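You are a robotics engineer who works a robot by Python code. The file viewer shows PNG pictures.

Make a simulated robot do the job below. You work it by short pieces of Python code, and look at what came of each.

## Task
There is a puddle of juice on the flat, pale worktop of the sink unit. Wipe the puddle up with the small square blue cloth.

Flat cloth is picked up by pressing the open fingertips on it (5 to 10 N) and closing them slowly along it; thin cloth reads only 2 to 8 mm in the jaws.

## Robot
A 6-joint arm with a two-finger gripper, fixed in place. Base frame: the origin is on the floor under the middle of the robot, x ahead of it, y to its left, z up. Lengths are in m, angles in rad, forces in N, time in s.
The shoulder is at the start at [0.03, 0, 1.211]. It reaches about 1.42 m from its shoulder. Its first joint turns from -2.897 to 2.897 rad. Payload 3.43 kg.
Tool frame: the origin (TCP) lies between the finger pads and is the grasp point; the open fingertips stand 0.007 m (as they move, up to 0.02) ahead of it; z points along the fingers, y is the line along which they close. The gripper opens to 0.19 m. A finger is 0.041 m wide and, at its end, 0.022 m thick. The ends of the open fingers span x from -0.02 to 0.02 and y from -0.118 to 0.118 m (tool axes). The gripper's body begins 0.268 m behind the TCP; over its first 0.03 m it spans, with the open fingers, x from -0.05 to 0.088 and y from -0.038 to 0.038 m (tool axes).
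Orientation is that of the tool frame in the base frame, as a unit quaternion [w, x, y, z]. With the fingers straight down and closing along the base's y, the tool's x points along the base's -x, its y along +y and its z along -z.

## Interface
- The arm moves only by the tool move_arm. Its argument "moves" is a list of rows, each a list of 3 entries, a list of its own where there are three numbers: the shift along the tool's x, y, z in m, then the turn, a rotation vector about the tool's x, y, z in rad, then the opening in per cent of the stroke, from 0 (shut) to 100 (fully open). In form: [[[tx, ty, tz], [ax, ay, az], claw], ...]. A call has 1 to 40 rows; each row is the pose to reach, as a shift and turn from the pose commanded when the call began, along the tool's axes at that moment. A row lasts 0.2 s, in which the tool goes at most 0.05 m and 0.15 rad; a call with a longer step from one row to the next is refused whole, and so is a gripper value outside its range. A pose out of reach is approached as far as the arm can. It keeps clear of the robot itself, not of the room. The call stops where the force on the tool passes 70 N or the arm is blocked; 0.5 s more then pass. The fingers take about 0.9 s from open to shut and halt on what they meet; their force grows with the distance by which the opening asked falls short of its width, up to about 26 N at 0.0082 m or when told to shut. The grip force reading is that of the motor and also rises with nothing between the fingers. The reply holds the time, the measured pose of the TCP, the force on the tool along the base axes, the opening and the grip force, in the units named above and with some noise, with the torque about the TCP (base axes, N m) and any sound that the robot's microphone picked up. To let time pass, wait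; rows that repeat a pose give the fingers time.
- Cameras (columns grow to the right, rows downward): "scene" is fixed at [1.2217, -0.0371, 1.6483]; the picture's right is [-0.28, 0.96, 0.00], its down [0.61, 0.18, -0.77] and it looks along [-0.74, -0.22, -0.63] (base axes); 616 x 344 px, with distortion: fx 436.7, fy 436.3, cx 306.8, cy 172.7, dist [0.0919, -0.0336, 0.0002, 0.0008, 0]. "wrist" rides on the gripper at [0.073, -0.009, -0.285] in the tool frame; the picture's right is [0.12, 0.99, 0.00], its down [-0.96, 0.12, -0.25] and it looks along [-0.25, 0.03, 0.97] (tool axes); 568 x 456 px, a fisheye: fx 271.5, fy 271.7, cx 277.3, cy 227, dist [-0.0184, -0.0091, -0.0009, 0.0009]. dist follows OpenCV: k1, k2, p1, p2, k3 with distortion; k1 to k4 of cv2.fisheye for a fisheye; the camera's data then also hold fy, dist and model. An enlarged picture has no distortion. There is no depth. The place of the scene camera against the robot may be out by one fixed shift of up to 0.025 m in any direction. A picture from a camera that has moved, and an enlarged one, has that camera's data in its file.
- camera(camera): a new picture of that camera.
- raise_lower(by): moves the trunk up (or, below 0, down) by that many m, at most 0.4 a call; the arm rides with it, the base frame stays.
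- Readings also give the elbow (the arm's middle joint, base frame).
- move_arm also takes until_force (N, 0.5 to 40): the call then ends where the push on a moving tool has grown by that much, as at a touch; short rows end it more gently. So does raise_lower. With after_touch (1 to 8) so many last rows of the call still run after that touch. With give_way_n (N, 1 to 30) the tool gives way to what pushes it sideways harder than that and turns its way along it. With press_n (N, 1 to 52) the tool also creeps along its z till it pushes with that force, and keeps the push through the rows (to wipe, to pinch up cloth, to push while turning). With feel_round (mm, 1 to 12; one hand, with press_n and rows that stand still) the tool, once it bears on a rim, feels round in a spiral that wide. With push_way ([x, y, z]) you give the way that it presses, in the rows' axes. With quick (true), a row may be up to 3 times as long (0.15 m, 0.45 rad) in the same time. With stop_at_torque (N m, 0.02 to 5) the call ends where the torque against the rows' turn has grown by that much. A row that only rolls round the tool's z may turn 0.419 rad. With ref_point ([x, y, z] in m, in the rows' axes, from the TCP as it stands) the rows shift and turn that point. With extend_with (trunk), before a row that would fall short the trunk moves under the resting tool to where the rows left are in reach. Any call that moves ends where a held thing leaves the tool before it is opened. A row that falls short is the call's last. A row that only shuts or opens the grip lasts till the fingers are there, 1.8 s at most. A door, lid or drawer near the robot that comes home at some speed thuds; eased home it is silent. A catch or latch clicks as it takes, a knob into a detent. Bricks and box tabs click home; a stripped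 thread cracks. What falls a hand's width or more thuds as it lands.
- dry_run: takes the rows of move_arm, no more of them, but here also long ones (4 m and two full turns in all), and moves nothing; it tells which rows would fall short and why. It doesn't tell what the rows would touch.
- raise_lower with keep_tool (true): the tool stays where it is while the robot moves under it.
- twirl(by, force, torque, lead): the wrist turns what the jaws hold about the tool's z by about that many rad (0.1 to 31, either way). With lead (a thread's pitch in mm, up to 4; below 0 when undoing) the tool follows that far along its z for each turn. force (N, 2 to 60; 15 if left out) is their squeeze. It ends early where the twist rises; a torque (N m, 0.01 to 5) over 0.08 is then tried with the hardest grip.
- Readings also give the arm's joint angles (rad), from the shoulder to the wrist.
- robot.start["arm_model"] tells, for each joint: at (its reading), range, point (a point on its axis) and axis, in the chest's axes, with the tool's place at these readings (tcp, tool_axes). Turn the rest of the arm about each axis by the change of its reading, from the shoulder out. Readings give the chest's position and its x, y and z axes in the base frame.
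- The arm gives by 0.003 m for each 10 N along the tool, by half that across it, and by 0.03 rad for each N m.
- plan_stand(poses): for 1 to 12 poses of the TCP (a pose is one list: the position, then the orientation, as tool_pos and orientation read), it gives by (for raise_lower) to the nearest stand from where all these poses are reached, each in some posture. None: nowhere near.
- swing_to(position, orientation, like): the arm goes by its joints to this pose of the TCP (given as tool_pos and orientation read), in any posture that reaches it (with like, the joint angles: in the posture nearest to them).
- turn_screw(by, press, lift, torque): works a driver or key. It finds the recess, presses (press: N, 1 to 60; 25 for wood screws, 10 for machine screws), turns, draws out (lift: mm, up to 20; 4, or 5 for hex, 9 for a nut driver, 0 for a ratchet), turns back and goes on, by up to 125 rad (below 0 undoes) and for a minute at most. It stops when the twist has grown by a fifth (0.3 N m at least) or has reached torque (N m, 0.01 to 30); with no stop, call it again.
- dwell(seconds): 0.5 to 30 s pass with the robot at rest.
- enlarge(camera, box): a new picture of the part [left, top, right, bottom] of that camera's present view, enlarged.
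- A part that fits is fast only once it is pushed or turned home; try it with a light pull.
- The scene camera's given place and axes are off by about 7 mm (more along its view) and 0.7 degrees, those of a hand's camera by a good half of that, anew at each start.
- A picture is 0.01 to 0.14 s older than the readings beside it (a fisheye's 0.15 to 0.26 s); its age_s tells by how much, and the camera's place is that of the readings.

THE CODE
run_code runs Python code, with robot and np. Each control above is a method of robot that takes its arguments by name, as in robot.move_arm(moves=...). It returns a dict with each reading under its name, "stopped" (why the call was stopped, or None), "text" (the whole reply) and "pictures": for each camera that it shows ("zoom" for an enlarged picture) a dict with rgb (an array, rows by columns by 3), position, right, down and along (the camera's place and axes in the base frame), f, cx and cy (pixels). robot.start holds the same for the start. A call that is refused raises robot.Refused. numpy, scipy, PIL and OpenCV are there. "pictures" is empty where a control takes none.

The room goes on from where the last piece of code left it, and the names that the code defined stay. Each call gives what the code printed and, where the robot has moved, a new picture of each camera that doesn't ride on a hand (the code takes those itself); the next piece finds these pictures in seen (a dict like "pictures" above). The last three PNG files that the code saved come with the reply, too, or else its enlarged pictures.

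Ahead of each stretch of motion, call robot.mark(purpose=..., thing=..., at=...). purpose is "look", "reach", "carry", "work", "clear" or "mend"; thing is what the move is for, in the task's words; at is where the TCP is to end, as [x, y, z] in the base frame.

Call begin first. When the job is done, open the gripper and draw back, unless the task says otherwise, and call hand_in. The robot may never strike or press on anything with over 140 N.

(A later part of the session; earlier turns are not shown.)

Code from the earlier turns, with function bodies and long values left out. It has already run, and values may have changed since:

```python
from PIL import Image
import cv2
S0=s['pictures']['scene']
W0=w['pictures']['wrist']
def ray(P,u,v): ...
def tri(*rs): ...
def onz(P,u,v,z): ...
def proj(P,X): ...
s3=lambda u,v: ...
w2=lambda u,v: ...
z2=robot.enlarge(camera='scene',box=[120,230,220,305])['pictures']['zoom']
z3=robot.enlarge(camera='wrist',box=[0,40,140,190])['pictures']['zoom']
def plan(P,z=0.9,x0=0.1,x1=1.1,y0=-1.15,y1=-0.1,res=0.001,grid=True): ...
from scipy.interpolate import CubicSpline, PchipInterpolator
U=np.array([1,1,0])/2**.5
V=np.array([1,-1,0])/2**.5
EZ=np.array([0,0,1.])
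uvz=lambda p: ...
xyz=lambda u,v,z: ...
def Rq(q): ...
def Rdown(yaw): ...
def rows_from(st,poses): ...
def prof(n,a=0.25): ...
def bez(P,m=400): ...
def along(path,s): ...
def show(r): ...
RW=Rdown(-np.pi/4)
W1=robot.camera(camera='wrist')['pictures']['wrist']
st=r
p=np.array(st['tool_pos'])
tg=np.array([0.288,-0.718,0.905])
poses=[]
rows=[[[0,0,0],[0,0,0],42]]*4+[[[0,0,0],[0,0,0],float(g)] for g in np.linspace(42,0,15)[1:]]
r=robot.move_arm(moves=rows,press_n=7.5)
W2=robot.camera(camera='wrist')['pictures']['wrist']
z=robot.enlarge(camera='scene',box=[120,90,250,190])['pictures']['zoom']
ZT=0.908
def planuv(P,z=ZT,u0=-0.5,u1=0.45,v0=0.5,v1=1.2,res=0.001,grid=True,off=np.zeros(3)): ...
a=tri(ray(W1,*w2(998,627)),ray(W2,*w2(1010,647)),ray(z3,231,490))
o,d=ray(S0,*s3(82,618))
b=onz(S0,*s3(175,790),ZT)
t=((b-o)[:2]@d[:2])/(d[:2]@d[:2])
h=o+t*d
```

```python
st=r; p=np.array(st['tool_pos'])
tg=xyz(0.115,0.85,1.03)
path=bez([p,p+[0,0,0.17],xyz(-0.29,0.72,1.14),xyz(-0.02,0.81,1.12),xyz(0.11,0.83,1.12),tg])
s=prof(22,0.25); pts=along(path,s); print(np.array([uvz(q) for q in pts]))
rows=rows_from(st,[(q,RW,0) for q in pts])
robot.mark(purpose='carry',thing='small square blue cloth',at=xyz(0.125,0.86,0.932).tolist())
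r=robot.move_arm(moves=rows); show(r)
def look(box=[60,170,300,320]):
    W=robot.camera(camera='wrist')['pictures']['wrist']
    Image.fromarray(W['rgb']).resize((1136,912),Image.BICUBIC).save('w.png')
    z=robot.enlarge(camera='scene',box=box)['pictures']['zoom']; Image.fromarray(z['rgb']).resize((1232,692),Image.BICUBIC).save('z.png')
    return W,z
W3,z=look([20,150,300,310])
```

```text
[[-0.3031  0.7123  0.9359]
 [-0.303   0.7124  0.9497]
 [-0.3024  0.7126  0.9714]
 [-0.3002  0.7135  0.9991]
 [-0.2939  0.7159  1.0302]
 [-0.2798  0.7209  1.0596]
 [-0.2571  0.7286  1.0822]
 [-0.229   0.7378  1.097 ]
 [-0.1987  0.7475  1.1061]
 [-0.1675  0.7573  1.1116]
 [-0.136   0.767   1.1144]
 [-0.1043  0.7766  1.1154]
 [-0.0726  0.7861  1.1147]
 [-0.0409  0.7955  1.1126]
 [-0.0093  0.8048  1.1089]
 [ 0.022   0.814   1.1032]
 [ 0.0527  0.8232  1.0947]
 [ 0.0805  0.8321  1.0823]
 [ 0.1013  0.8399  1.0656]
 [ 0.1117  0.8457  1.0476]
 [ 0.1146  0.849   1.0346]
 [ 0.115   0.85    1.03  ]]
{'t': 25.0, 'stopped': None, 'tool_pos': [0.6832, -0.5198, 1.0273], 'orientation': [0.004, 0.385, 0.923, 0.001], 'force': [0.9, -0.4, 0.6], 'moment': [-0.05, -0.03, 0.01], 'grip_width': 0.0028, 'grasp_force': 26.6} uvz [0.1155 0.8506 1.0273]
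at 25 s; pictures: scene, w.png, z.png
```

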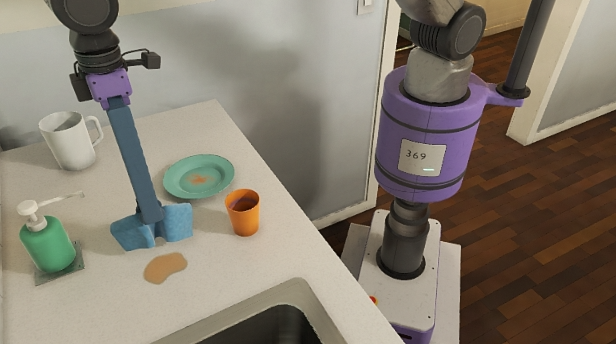

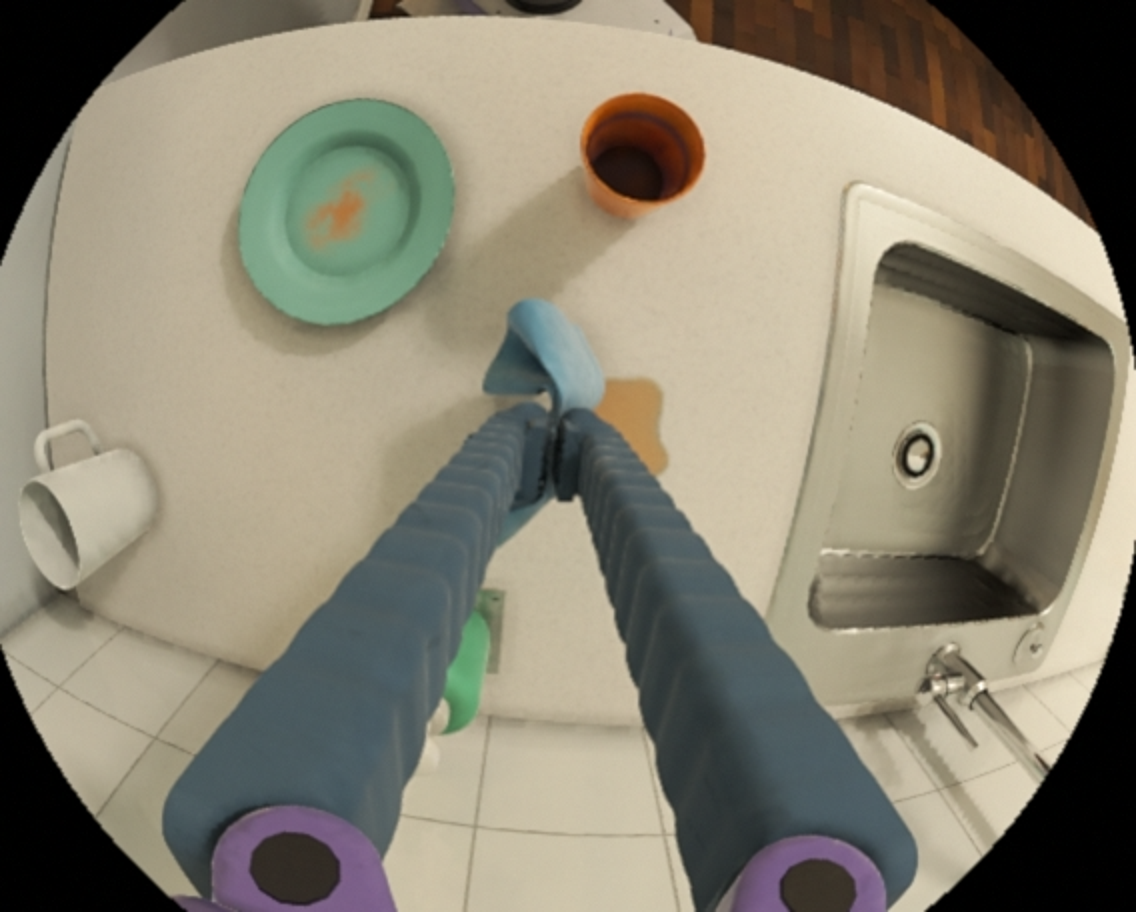

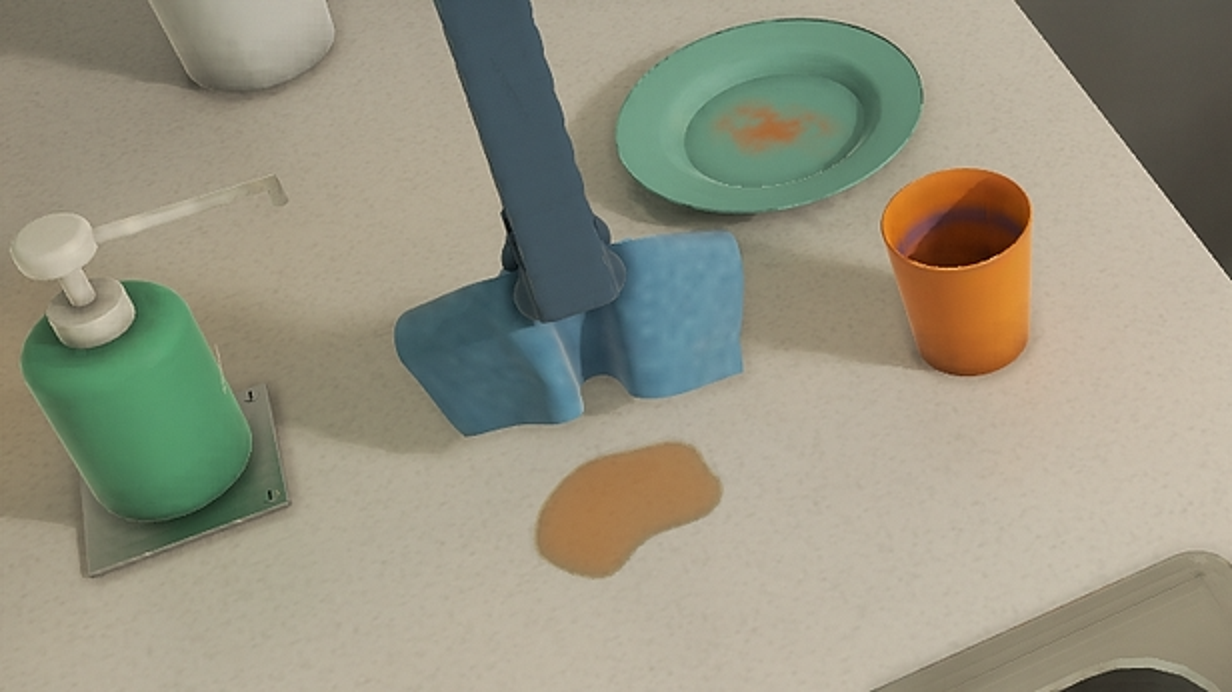

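```python
st=r; p=np.array(st['tool_pos'])
tg=xyz(0.128,0.862,0.947)
pts=along(bez([p,xyz(0.116,0.858,0.98),tg]),prof(6,0.4))
r=robot.move_arm(moves=rows_from(st,[(q,RW,0) for q in pts])); show(r)
st=r; p=np.array(st['tool_pos'])
pts=[p+k*(0.001*U-0.004*EZ) for k in range(1,7)]
r=robot.move_arm(moves=rows_from(st,[(q,Rq(st['orientation']),0) for q in pts]),until_force=3); show(r)
W4,z=look([20,150,300,310])
```

```text
{'t': 29.6, 'stopped': None, 'tool_pos': [0.7008, -0.5205, 0.9455], 'orientation': [-0.002, 0.385, 0.923, -0.002], 'force': [-0.3, 0.5, -0.1], 'moment': [0.03, 0.02, -0.01], 'grip_width': 0.0028, 'grasp_force': 26.1} uvz [0.1275 0.8636 0.9455]
{'t': 31.1, 'stopped': "stopped in row 5: the force on the tool changed by as much as was asked; the commanded pose now lies on the row's line, as far along as the tool got", 'tool_pos': [0.7027, -0.5182, 0.9355], 'orientation': [-0.001, 0.385, 0.923, -0.002], 'force': [0.7, 0.0, 2.6], 'moment': [-0.03, -0.01, 0.01], 'grip_width': 0.0028, 'grasp_force': 25.8} uvz [0.1305 0.8633 0.9355]
at 31 s; pictures: scene, w.png, z.png
```

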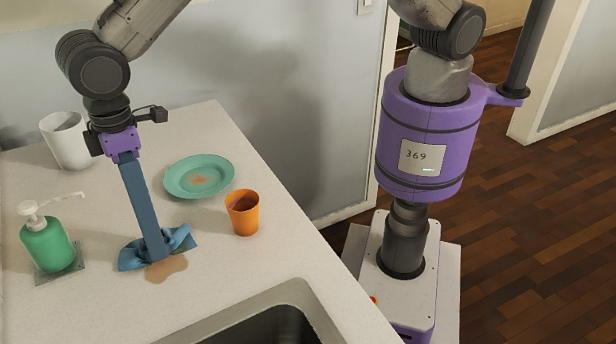

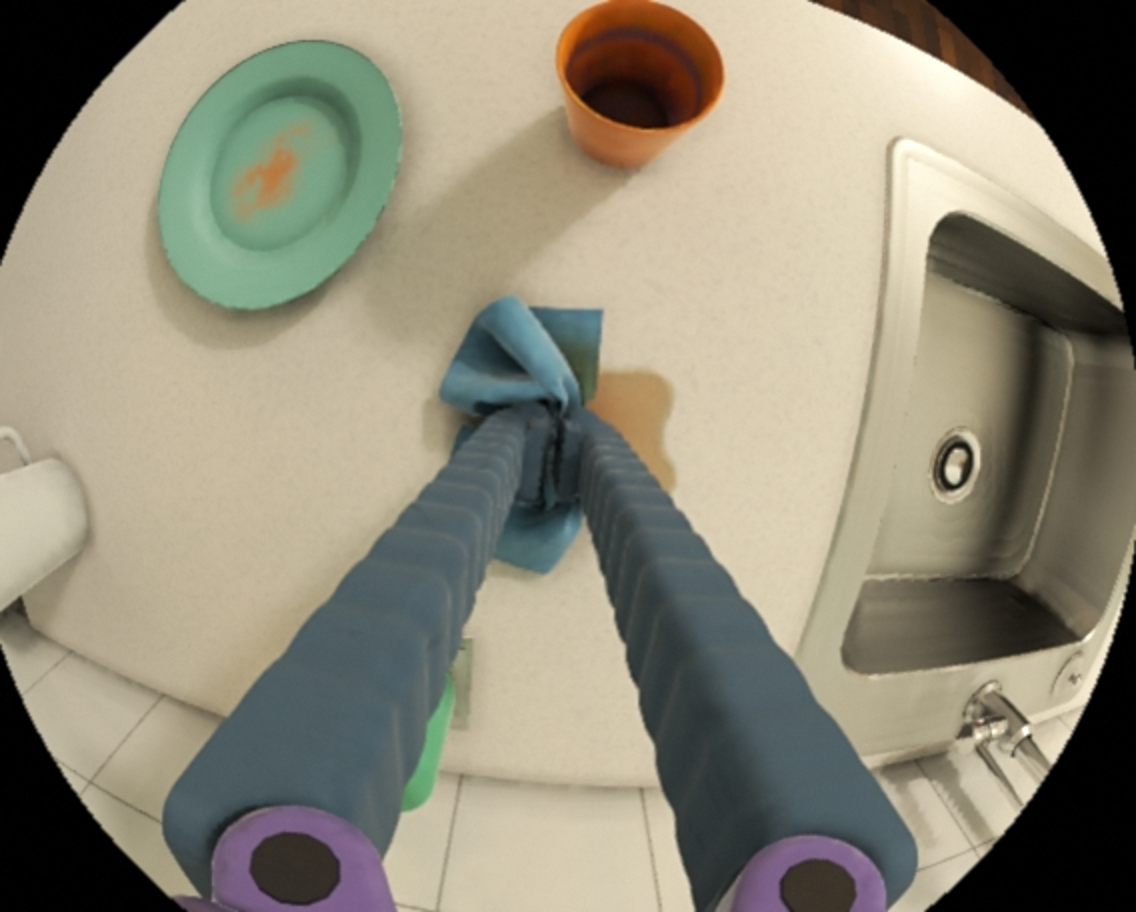

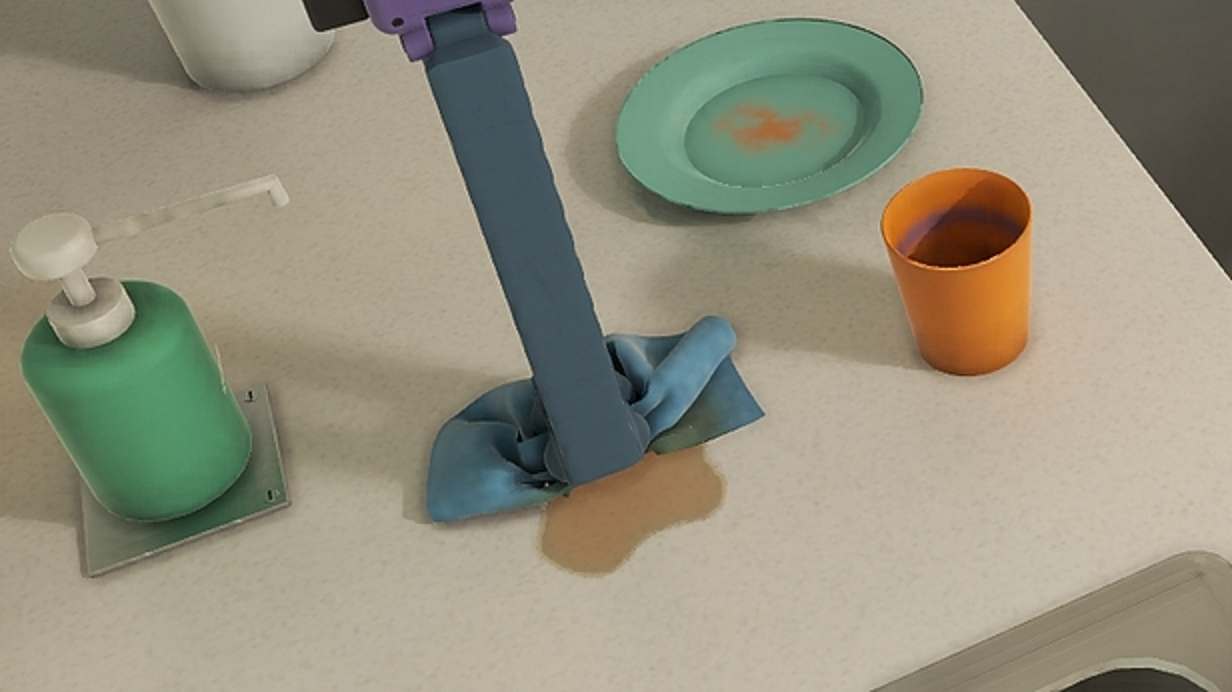

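```python
st=r; p=np.array(st['tool_pos'])
tg=xyz(0.268,0.863,p[2])
pts=along(bez([p,tg]),prof(24,0.12))
robot.mark(purpose='work',thing='puddle of juice',at=tg.tolist())
r=robot.move_arm(moves=rows_from(st,[(q,Rq(st['orientation']),0) for q in pts]),press_n=5); show(r)
W5,z=look([40,190,300,340])
```

```text
{'t': 36.3, 'stopped': None, 'tool_pos': [0.7981, -0.4194, 0.9318], 'orientation': [0.0, 0.384, 0.923, -0.003], 'force': [-1.7, -0.5, 4.9], 'moment': [-0.05, 0.02, 0.03], 'grip_width': 0.0028, 'grasp_force': 25.6} uvz [0.2678 0.8609 0.9318]
at 36 s; pictures: scene, w.png, z.png
```

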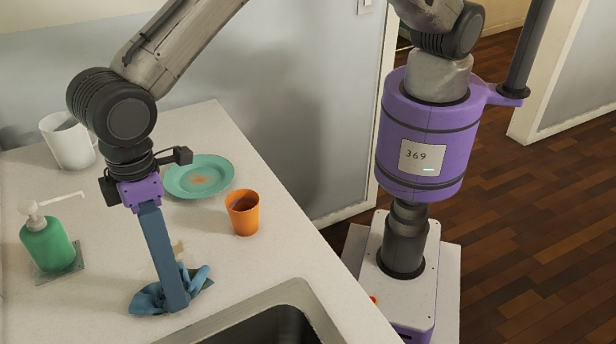

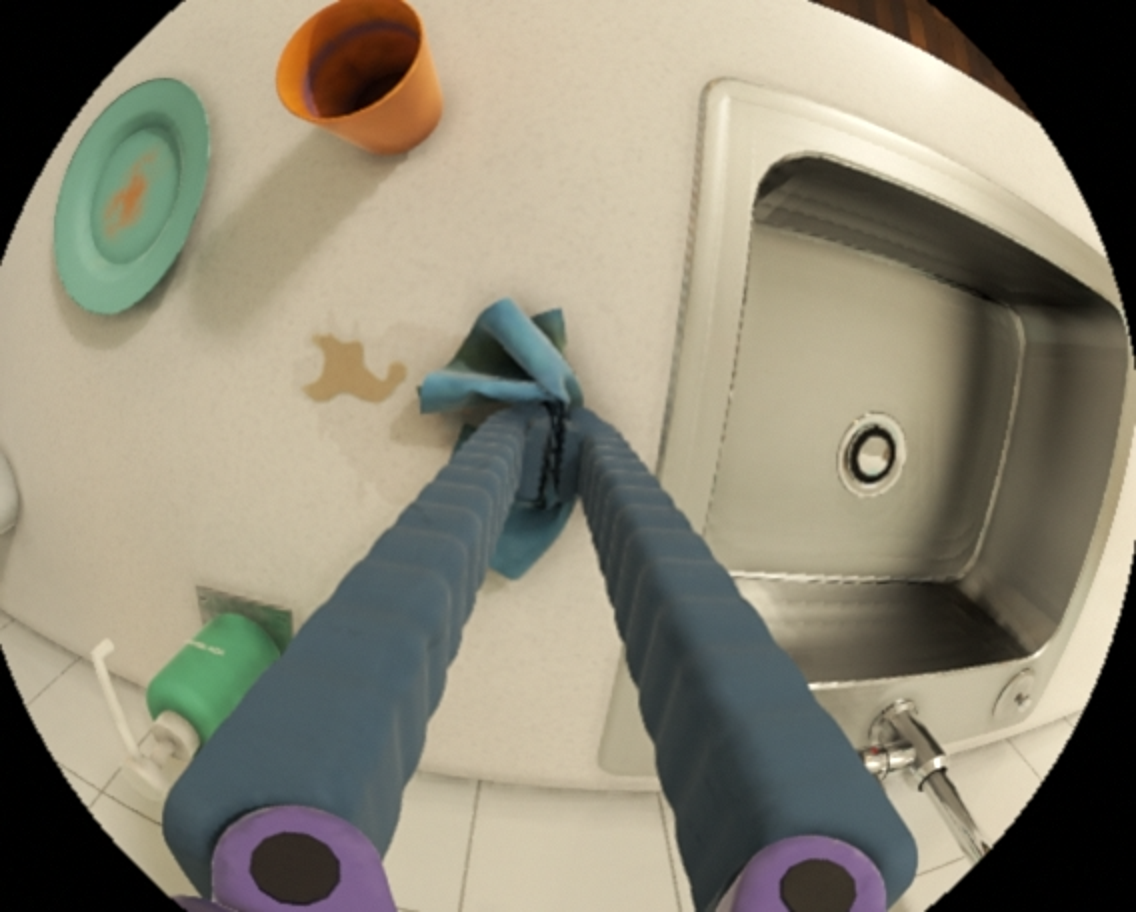

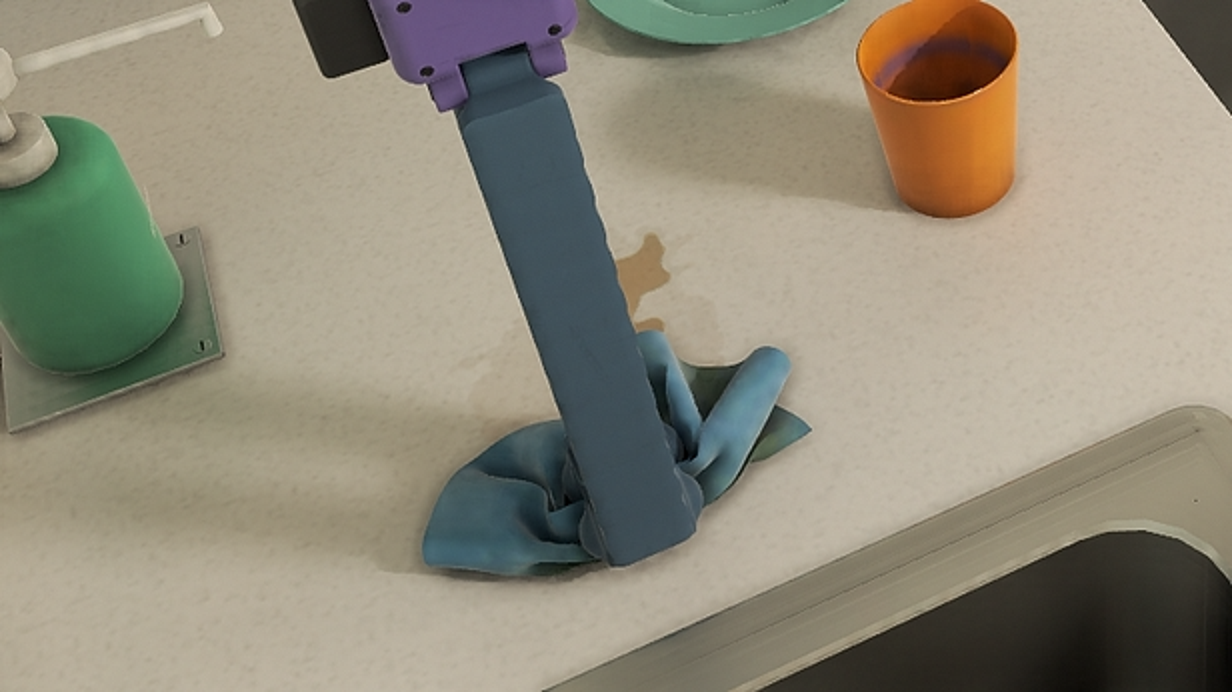

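```python
im=planuv(W5,u0=0.0,u1=0.4,v0=0.68,v1=1.04,res=0.0004); Image.fromarray(im).save('a.png')
zz=robot.enlarge(camera='wrist',box=[120,130,320,310])['pictures']['zoom']; Image.fromarray(zz['rgb']).resize((1136,1136),Image.BICUBIC).save('b.png')
for q in [(315,340),(308,392),(360,345),(403,370),(375,400),(345,375)]: print(uvz(onz(W5,*w2(*q),ZT)))
```

```text
[0.1136 0.8136 0.908 ]
[0.1103 0.8464 0.908 ]
[0.1445 0.8148 0.908 ]
[0.1732 0.8277 0.908 ]
[0.1565 0.8474 0.908 ]
[0.1358 0.8338 0.908 ]
at 36 s; pictures: a.png, b.png
```

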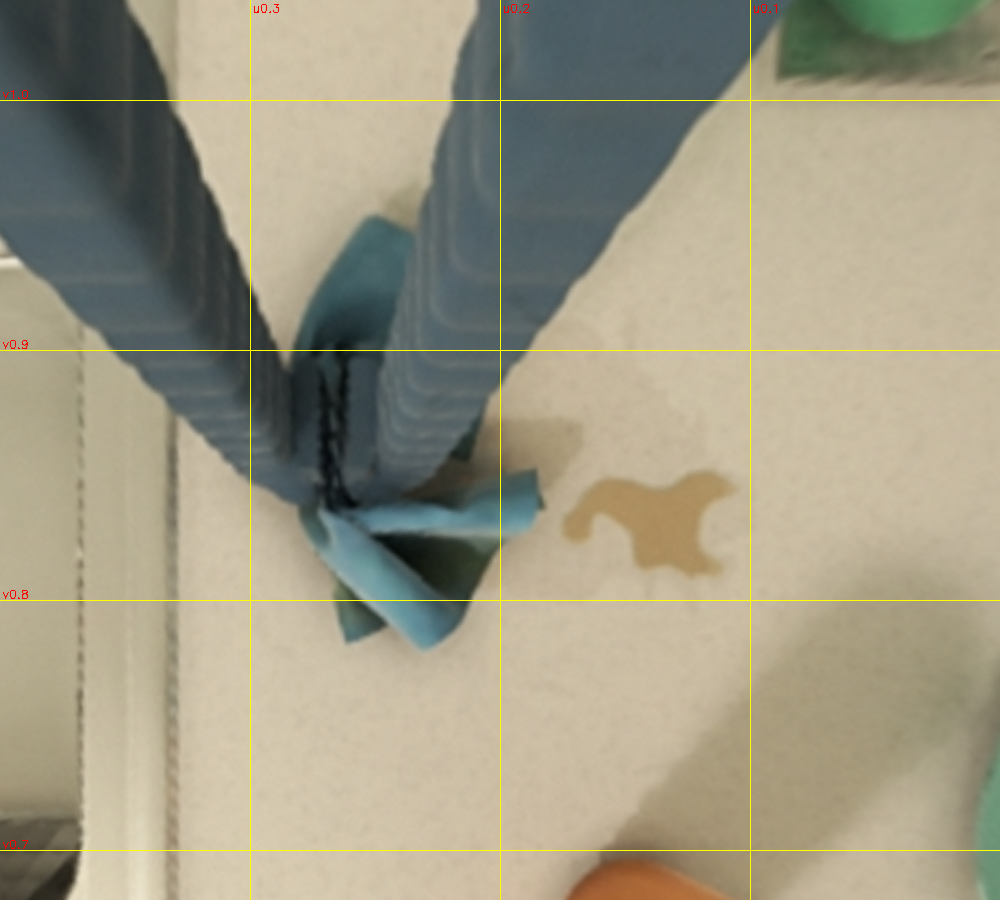

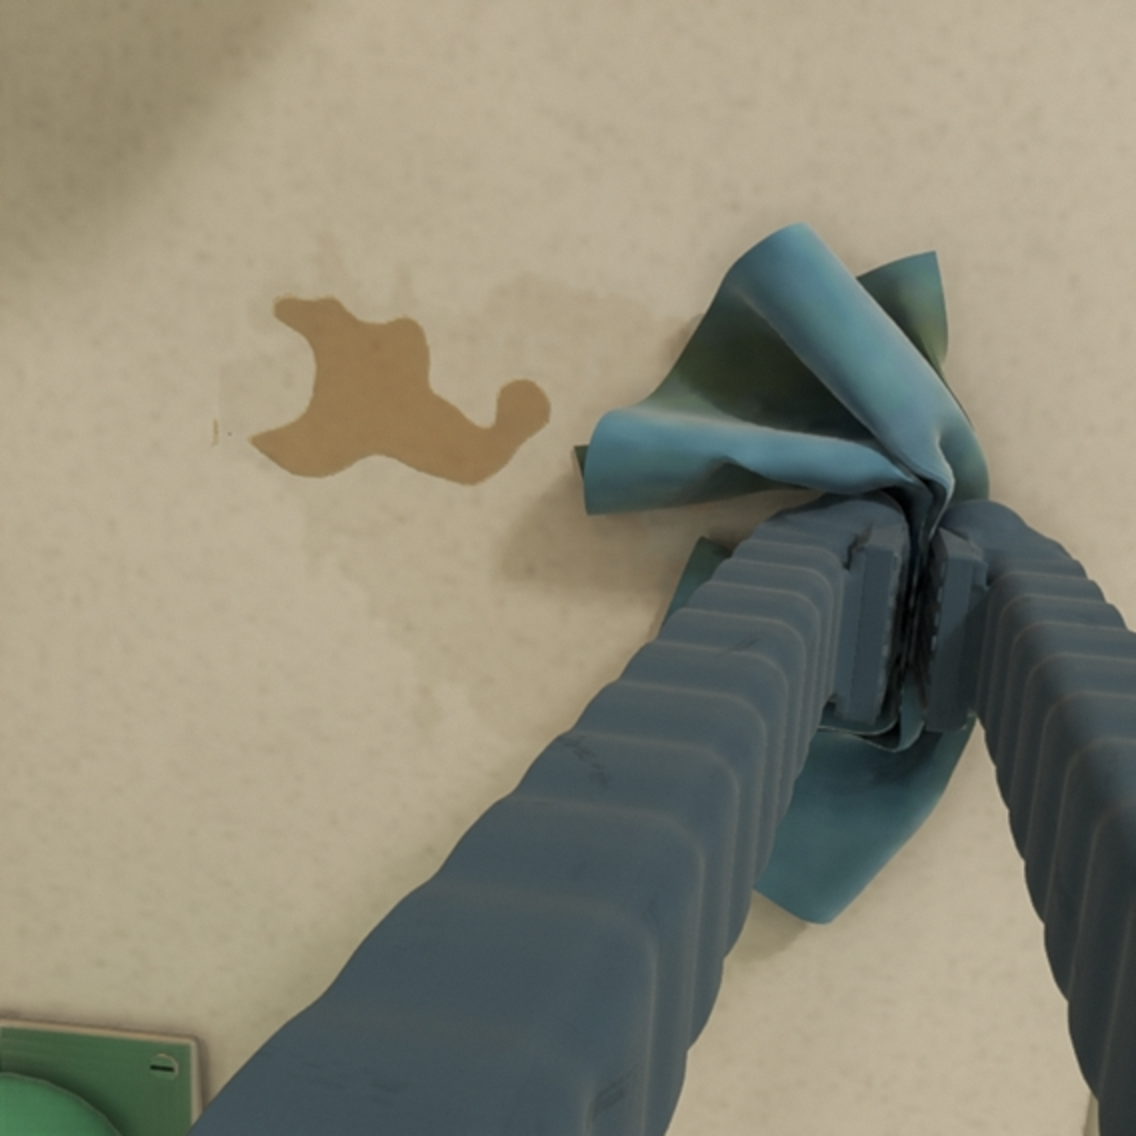

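```python
def spl(ws,z,m=500):
    ws=np.array(ws); d=np.r_[0,np.cumsum(np.linalg.norm(np.diff(ws,axis=0),axis=1))]
    q=CubicSpline(d,ws,bc_type='natural')(np.linspace(0,d[-1],m)); return np.array([xyz(a,b,z) for a,b in q])
st=r; p=np.array(st['tool_pos']); c=uvz(p)
path=spl([c[:2],(0.24,0.828),(0.19,0.816),(0.13,0.816),(0.085,0.826),(0.055,0.85)],p[2])
pts=along(path,prof(38,0.08))
robot.mark(purpose='work',thing='puddle of juice',at=pts[-1].tolist())
r=robot.move_arm(moves=rows_from(st,[(q,Rq(st['orientation']),0) for q in pts]),press_n=5); show(r)
W6,z=look([90,205,260,320])
zz=robot.enlarge(camera='wrist',box=[250,130,450,310])['pictures']['zoom']; Image.fromarray(zz['rgb']).resize((1136,1136),Image.BICUBIC).save('b.png')
```

```text
{'t': 44.3, 'stopped': None, 'tool_pos': [0.6412, -0.5619, 0.9324], 'orientation': [0.0, 0.384, 0.923, -0.001], 'force': [-0.1, 2.8, 7.0], 'moment': [0.08, -0.06, 0.01], 'grip_width': 0.0028, 'grasp_force': 25.4} uvz [0.0561 0.8507 0.9324]
at 44 s; pictures: scene, w.png, z.png, b.png
```

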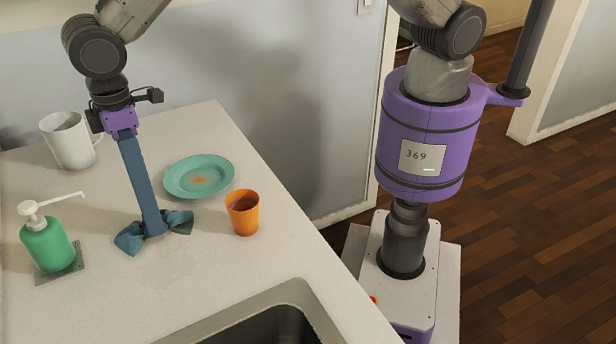

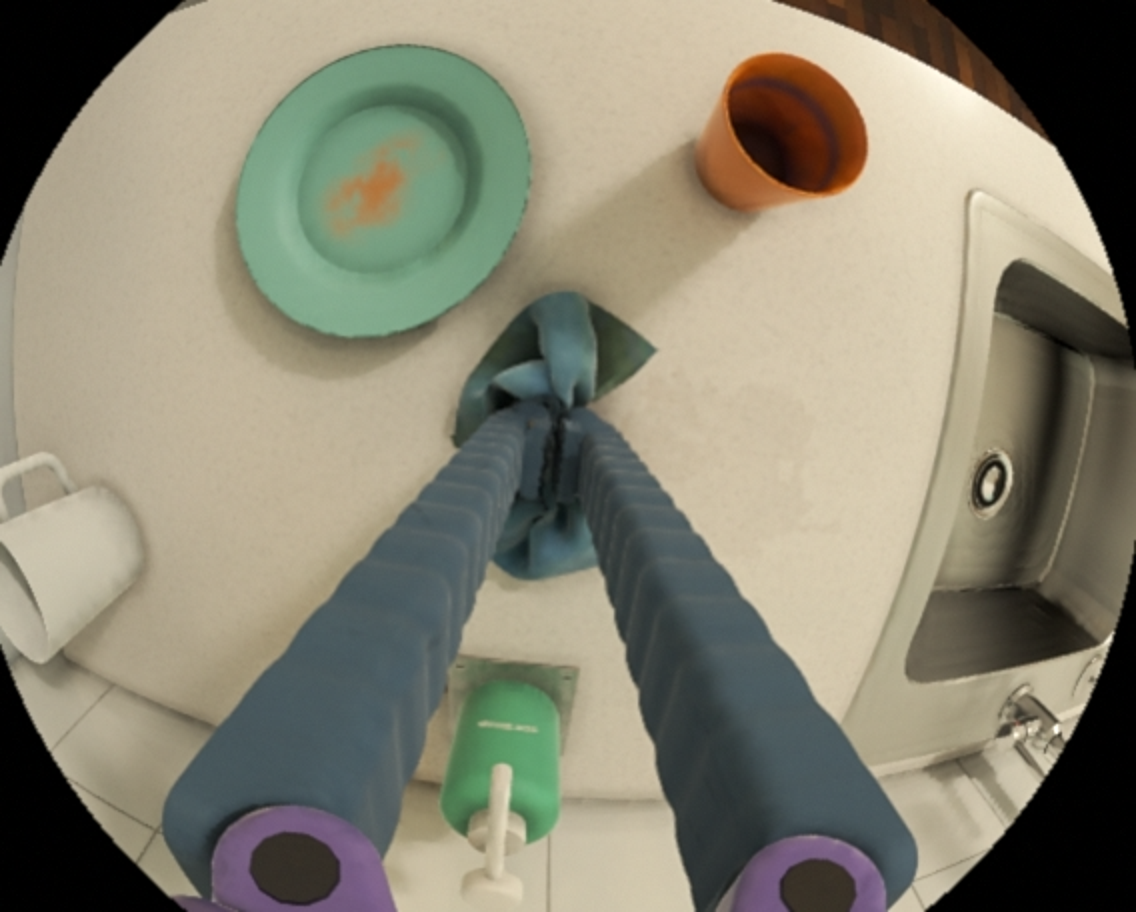

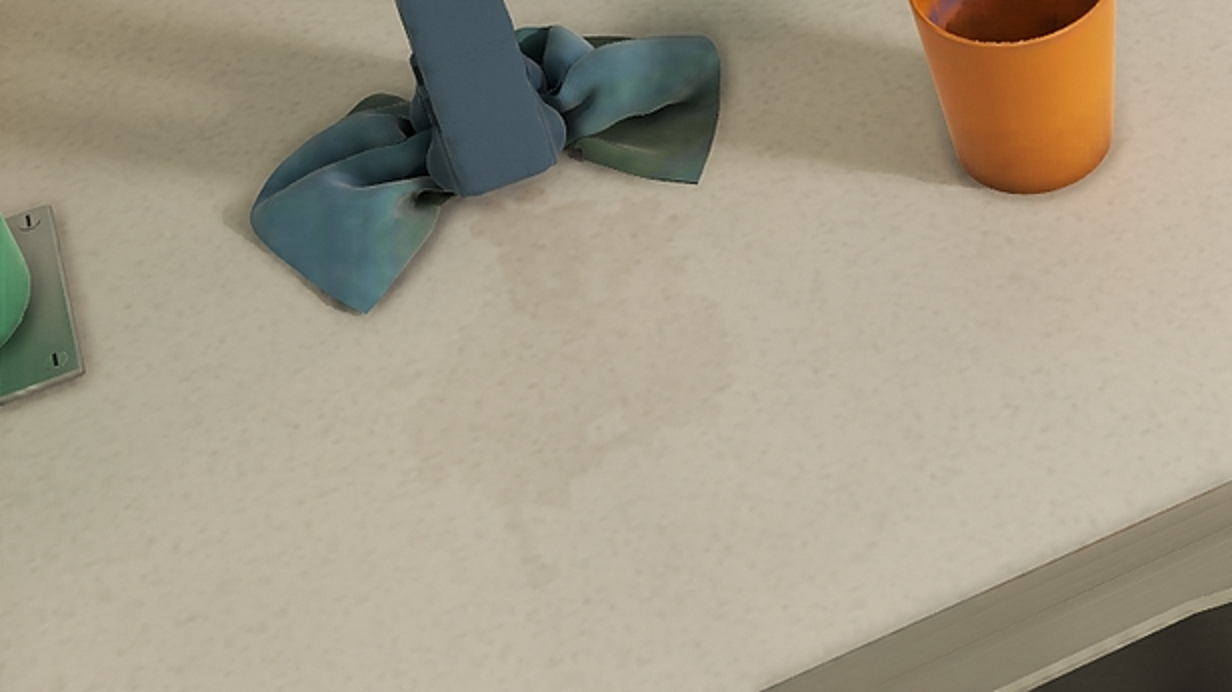

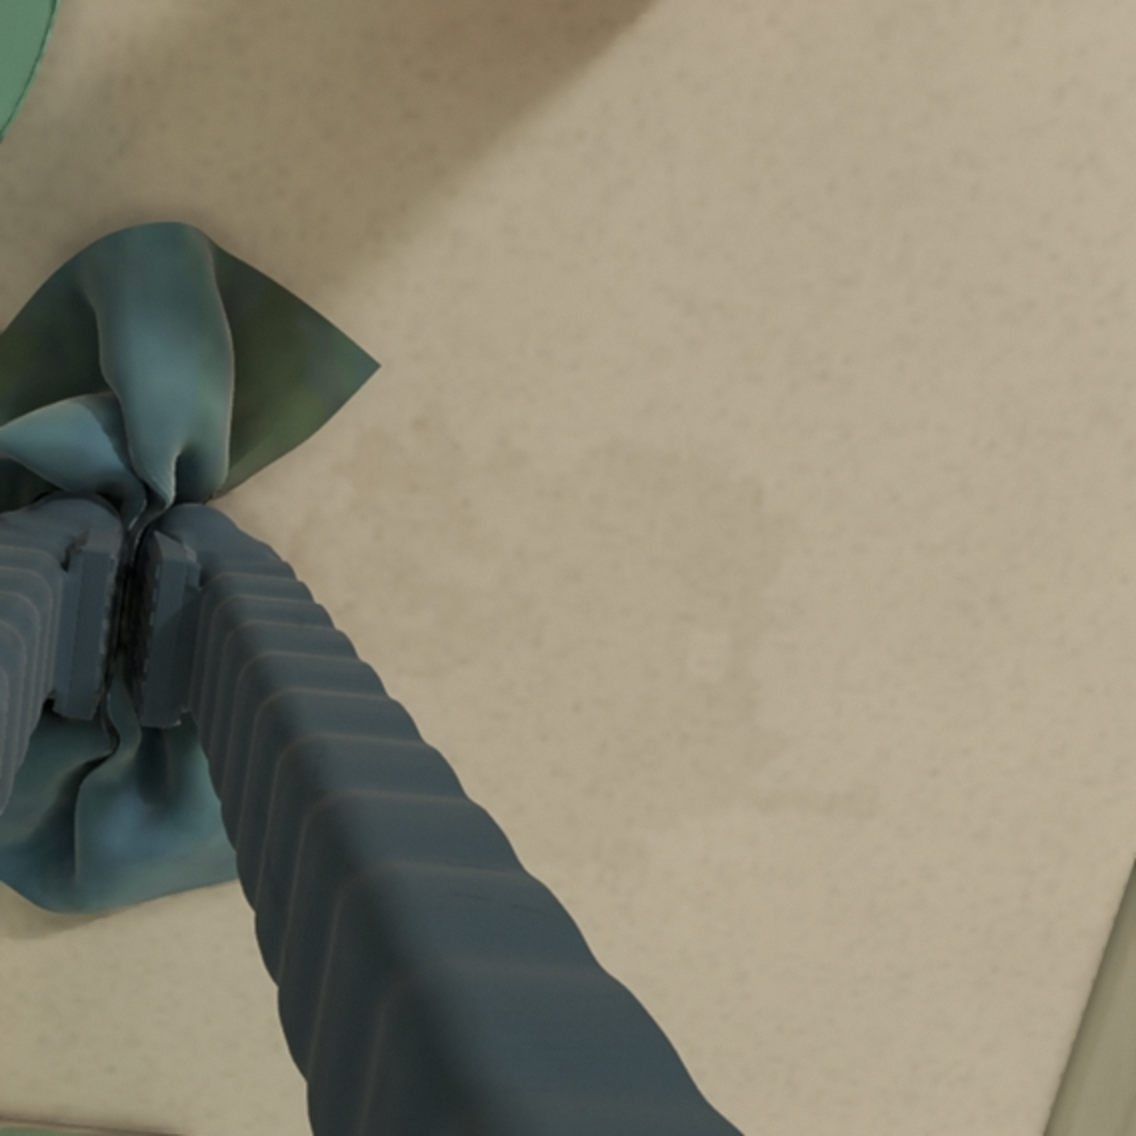

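```python
from scipy.ndimage import gaussian_filter as gf
def film(box=[90,205,260,320],n=4,name='a.png'):
    zs=[robot.enlarge(camera='scene',box=box)['pictures']['zoom'] for _ in range(n)]
    P=dict(zs[0]); P['rgb']=np.mean([q['rgb'].astype(np.float32) for q in zs],0)
    im=planuv(P,u0=0.0,u1=0.34,v0=0.72,v1=1.0,res=0.0004,grid=False)
    g=gf(im[...,2],3); m=np.median(g); o=np.clip(128+(g/m-1)*1100,0,255).astype(np.uint8); o=np.dstack([o]*3).copy()
    for v in (0.8,0.85,0.9,0.95): y=int((1-v)/.0004); cv2.line(o,(0,y),(850,y),(255,255,0)); cv2.putText(o,'v%.2f'%v,(2,y-2),0,.45,(255,0,0))
    for u in (0.05,0.1,.15,0.2,.25,0.3): x=int((.34-u)/.0004); cv2.line(o,(x,0),(x,700),(255,255,0)); cv2.putText(o,'u%.2f'%u,(x+2,12),0,.45,(255,0,0))
    Image.fromarray(o).save(name); return im
F1=film()
```

```text
at 44 s; pictures: a.png
```

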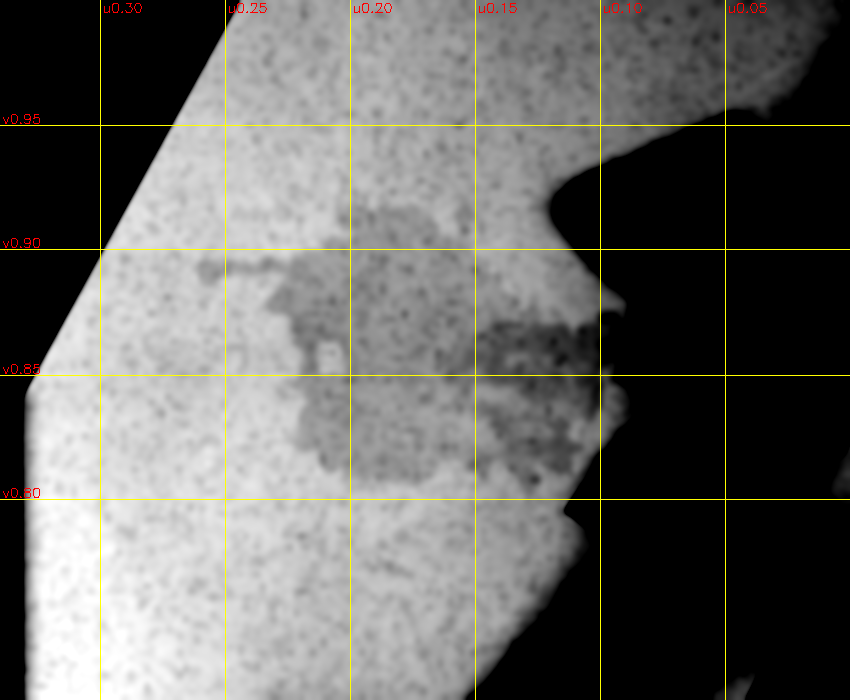

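```python
st=r; p=np.array(st['tool_pos']); c=uvz(p)
path=spl([c[:2],(0.11,0.858),(0.16,0.880),(0.21,0.886),(0.243,0.86),(0.215,0.828),(0.16,0.818),(0.11,0.818),(0.05,0.848)],p[2])
pts=along(path,prof(40,0.08))
robot.mark(purpose='work',thing='puddle of juice',at=pts[-1].tolist())
r=robot.move_arm(moves=rows_from(st,[(q,Rq(st['orientation']),0) for q in pts]),press_n=6); show(r)
W7,z=look([90,205,260,320]); F2=film()
```

```text
{'t': 52.7, 'stopped': None, 'tool_pos': [0.6358, -0.5638, 0.9317], 'orientation': [-0.001, 0.384, 0.923, -0.001], 'force': [0.1, 2.8, 6.1], 'moment': [0.06, -0.01, 0.0], 'grip_width': 0.0028, 'grasp_force': 26.2} uvz [0.0509 0.8482 0.9317]
at 53 s; pictures: scene, w.png, z.png, a.png
```

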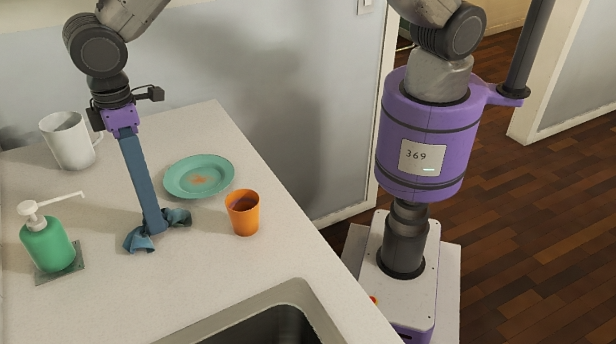

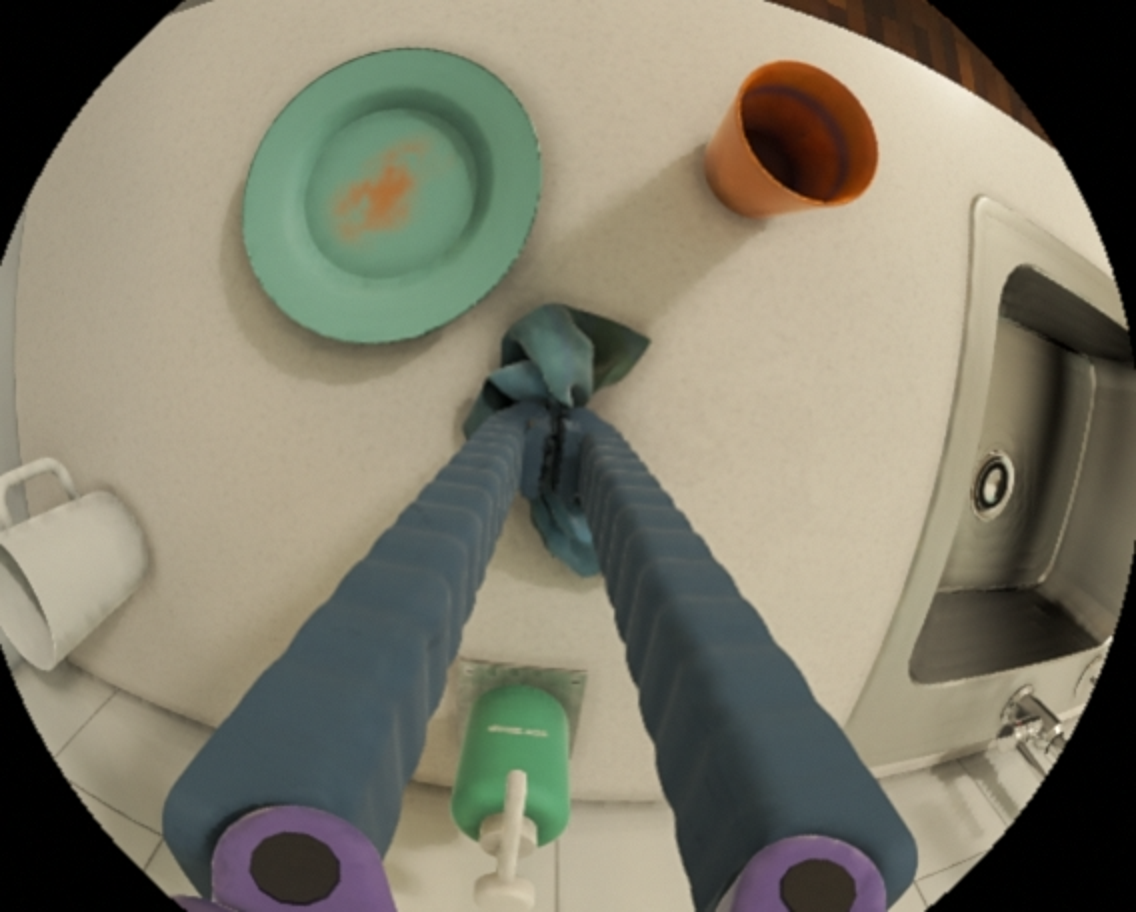

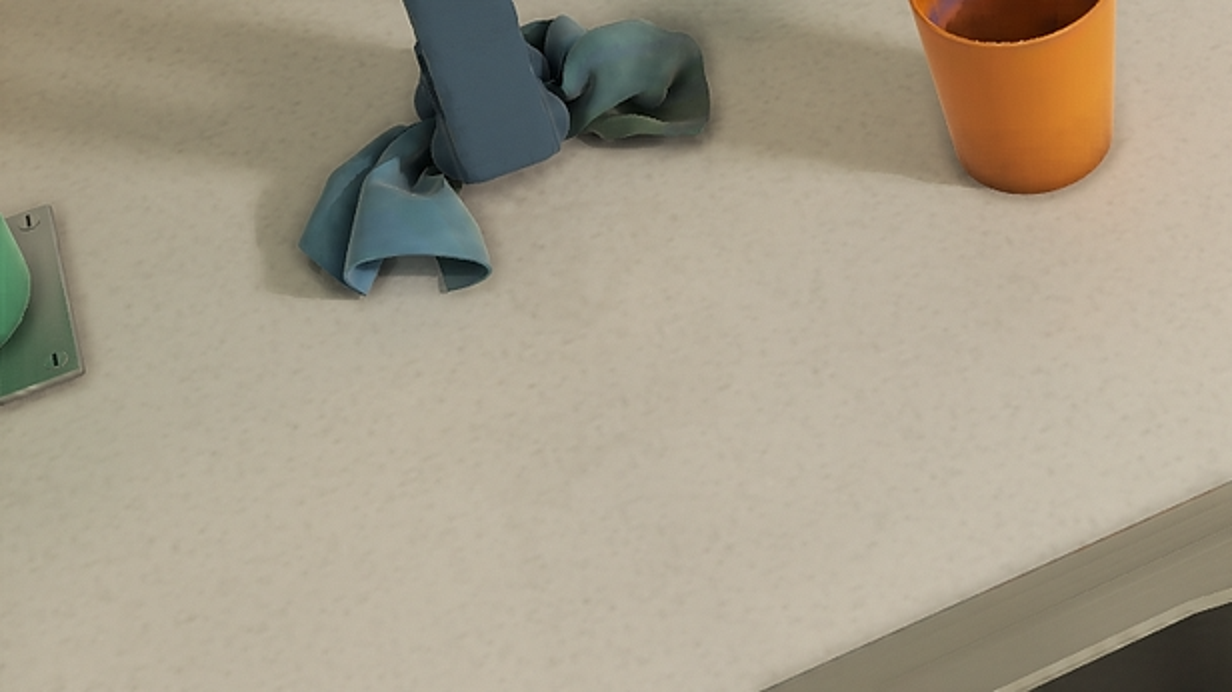

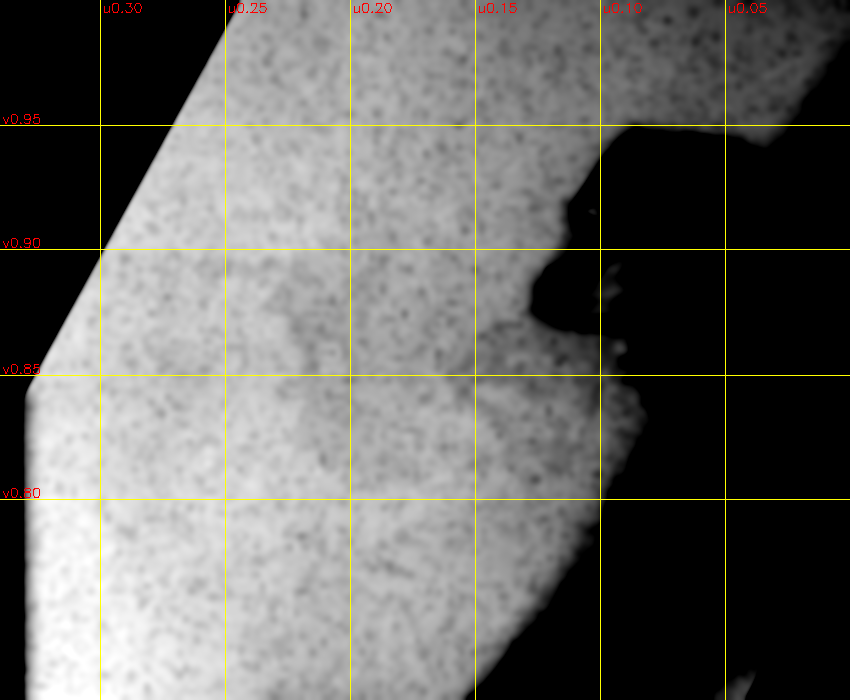

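```python
st=r; p=np.array(st['tool_pos'])
tg=xyz(-0.305,0.712,0.95)
path=bez([p,xyz(0.045,0.84,1.06),xyz(-0.02,0.84,1.09),xyz(-0.19,0.86,1.08),xyz(-0.30,0.712,1.10),tg+[0,0,0.11],tg])
pts=along(path,prof(22,0.25)); print(np.array([uvz(q) for q in pts]))
robot.mark(purpose='carry',thing='small square blue cloth',at=tg.tolist())
r=robot.move_arm(moves=rows_from(st,[(q,RW,0) for q in pts])); show(r)
W8,z=look([20,90,330,320]); F3=film()
```

```text
[[ 0.0507  0.848   0.9361]
 [ 0.0496  0.8472  0.9487]
 [ 0.0464  0.846   0.9686]
 [ 0.0387  0.8446  0.9932]
 [ 0.0237  0.8432  1.0183]
 [ 0.0012  0.8412  1.0391]
 [-0.0255  0.8383  1.0538]
 [-0.0541  0.8338  1.064 ]
 [-0.0834  0.8277  1.0709]
 [-0.1127  0.8199  1.0754]
 [-0.1418  0.8104  1.078 ]
 [-0.1704  0.7992  1.079 ]
 [-0.1982  0.7863  1.0783]
 [-0.2251  0.7718  1.0754]
 [-0.2507  0.7558  1.0695]
 [-0.2738  0.7391  1.0585]
 [-0.292   0.7241  1.0391]
 [-0.3013  0.7154  1.0127]
 [-0.3043  0.7126  0.9872]
 [-0.3049  0.7121  0.9671]
 [-0.305   0.712   0.9544]
 [-0.305   0.712   0.95  ]]
{'t': 57.5, 'stopped': None, 'tool_pos': [0.2867, -0.721, 0.9491], 'orientation': [-0.001, 0.38, 0.925, -0.002], 'force': [-0.9, 0.4, 0.9], 'moment': [0.0, 0.0, 0.03], 'grip_width': 0.0028, 'grasp_force': 25.8} uvz [-0.3071  0.7126  0.9491]
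at 58 s; pictures: scene, w.png, z.png, a.png
```

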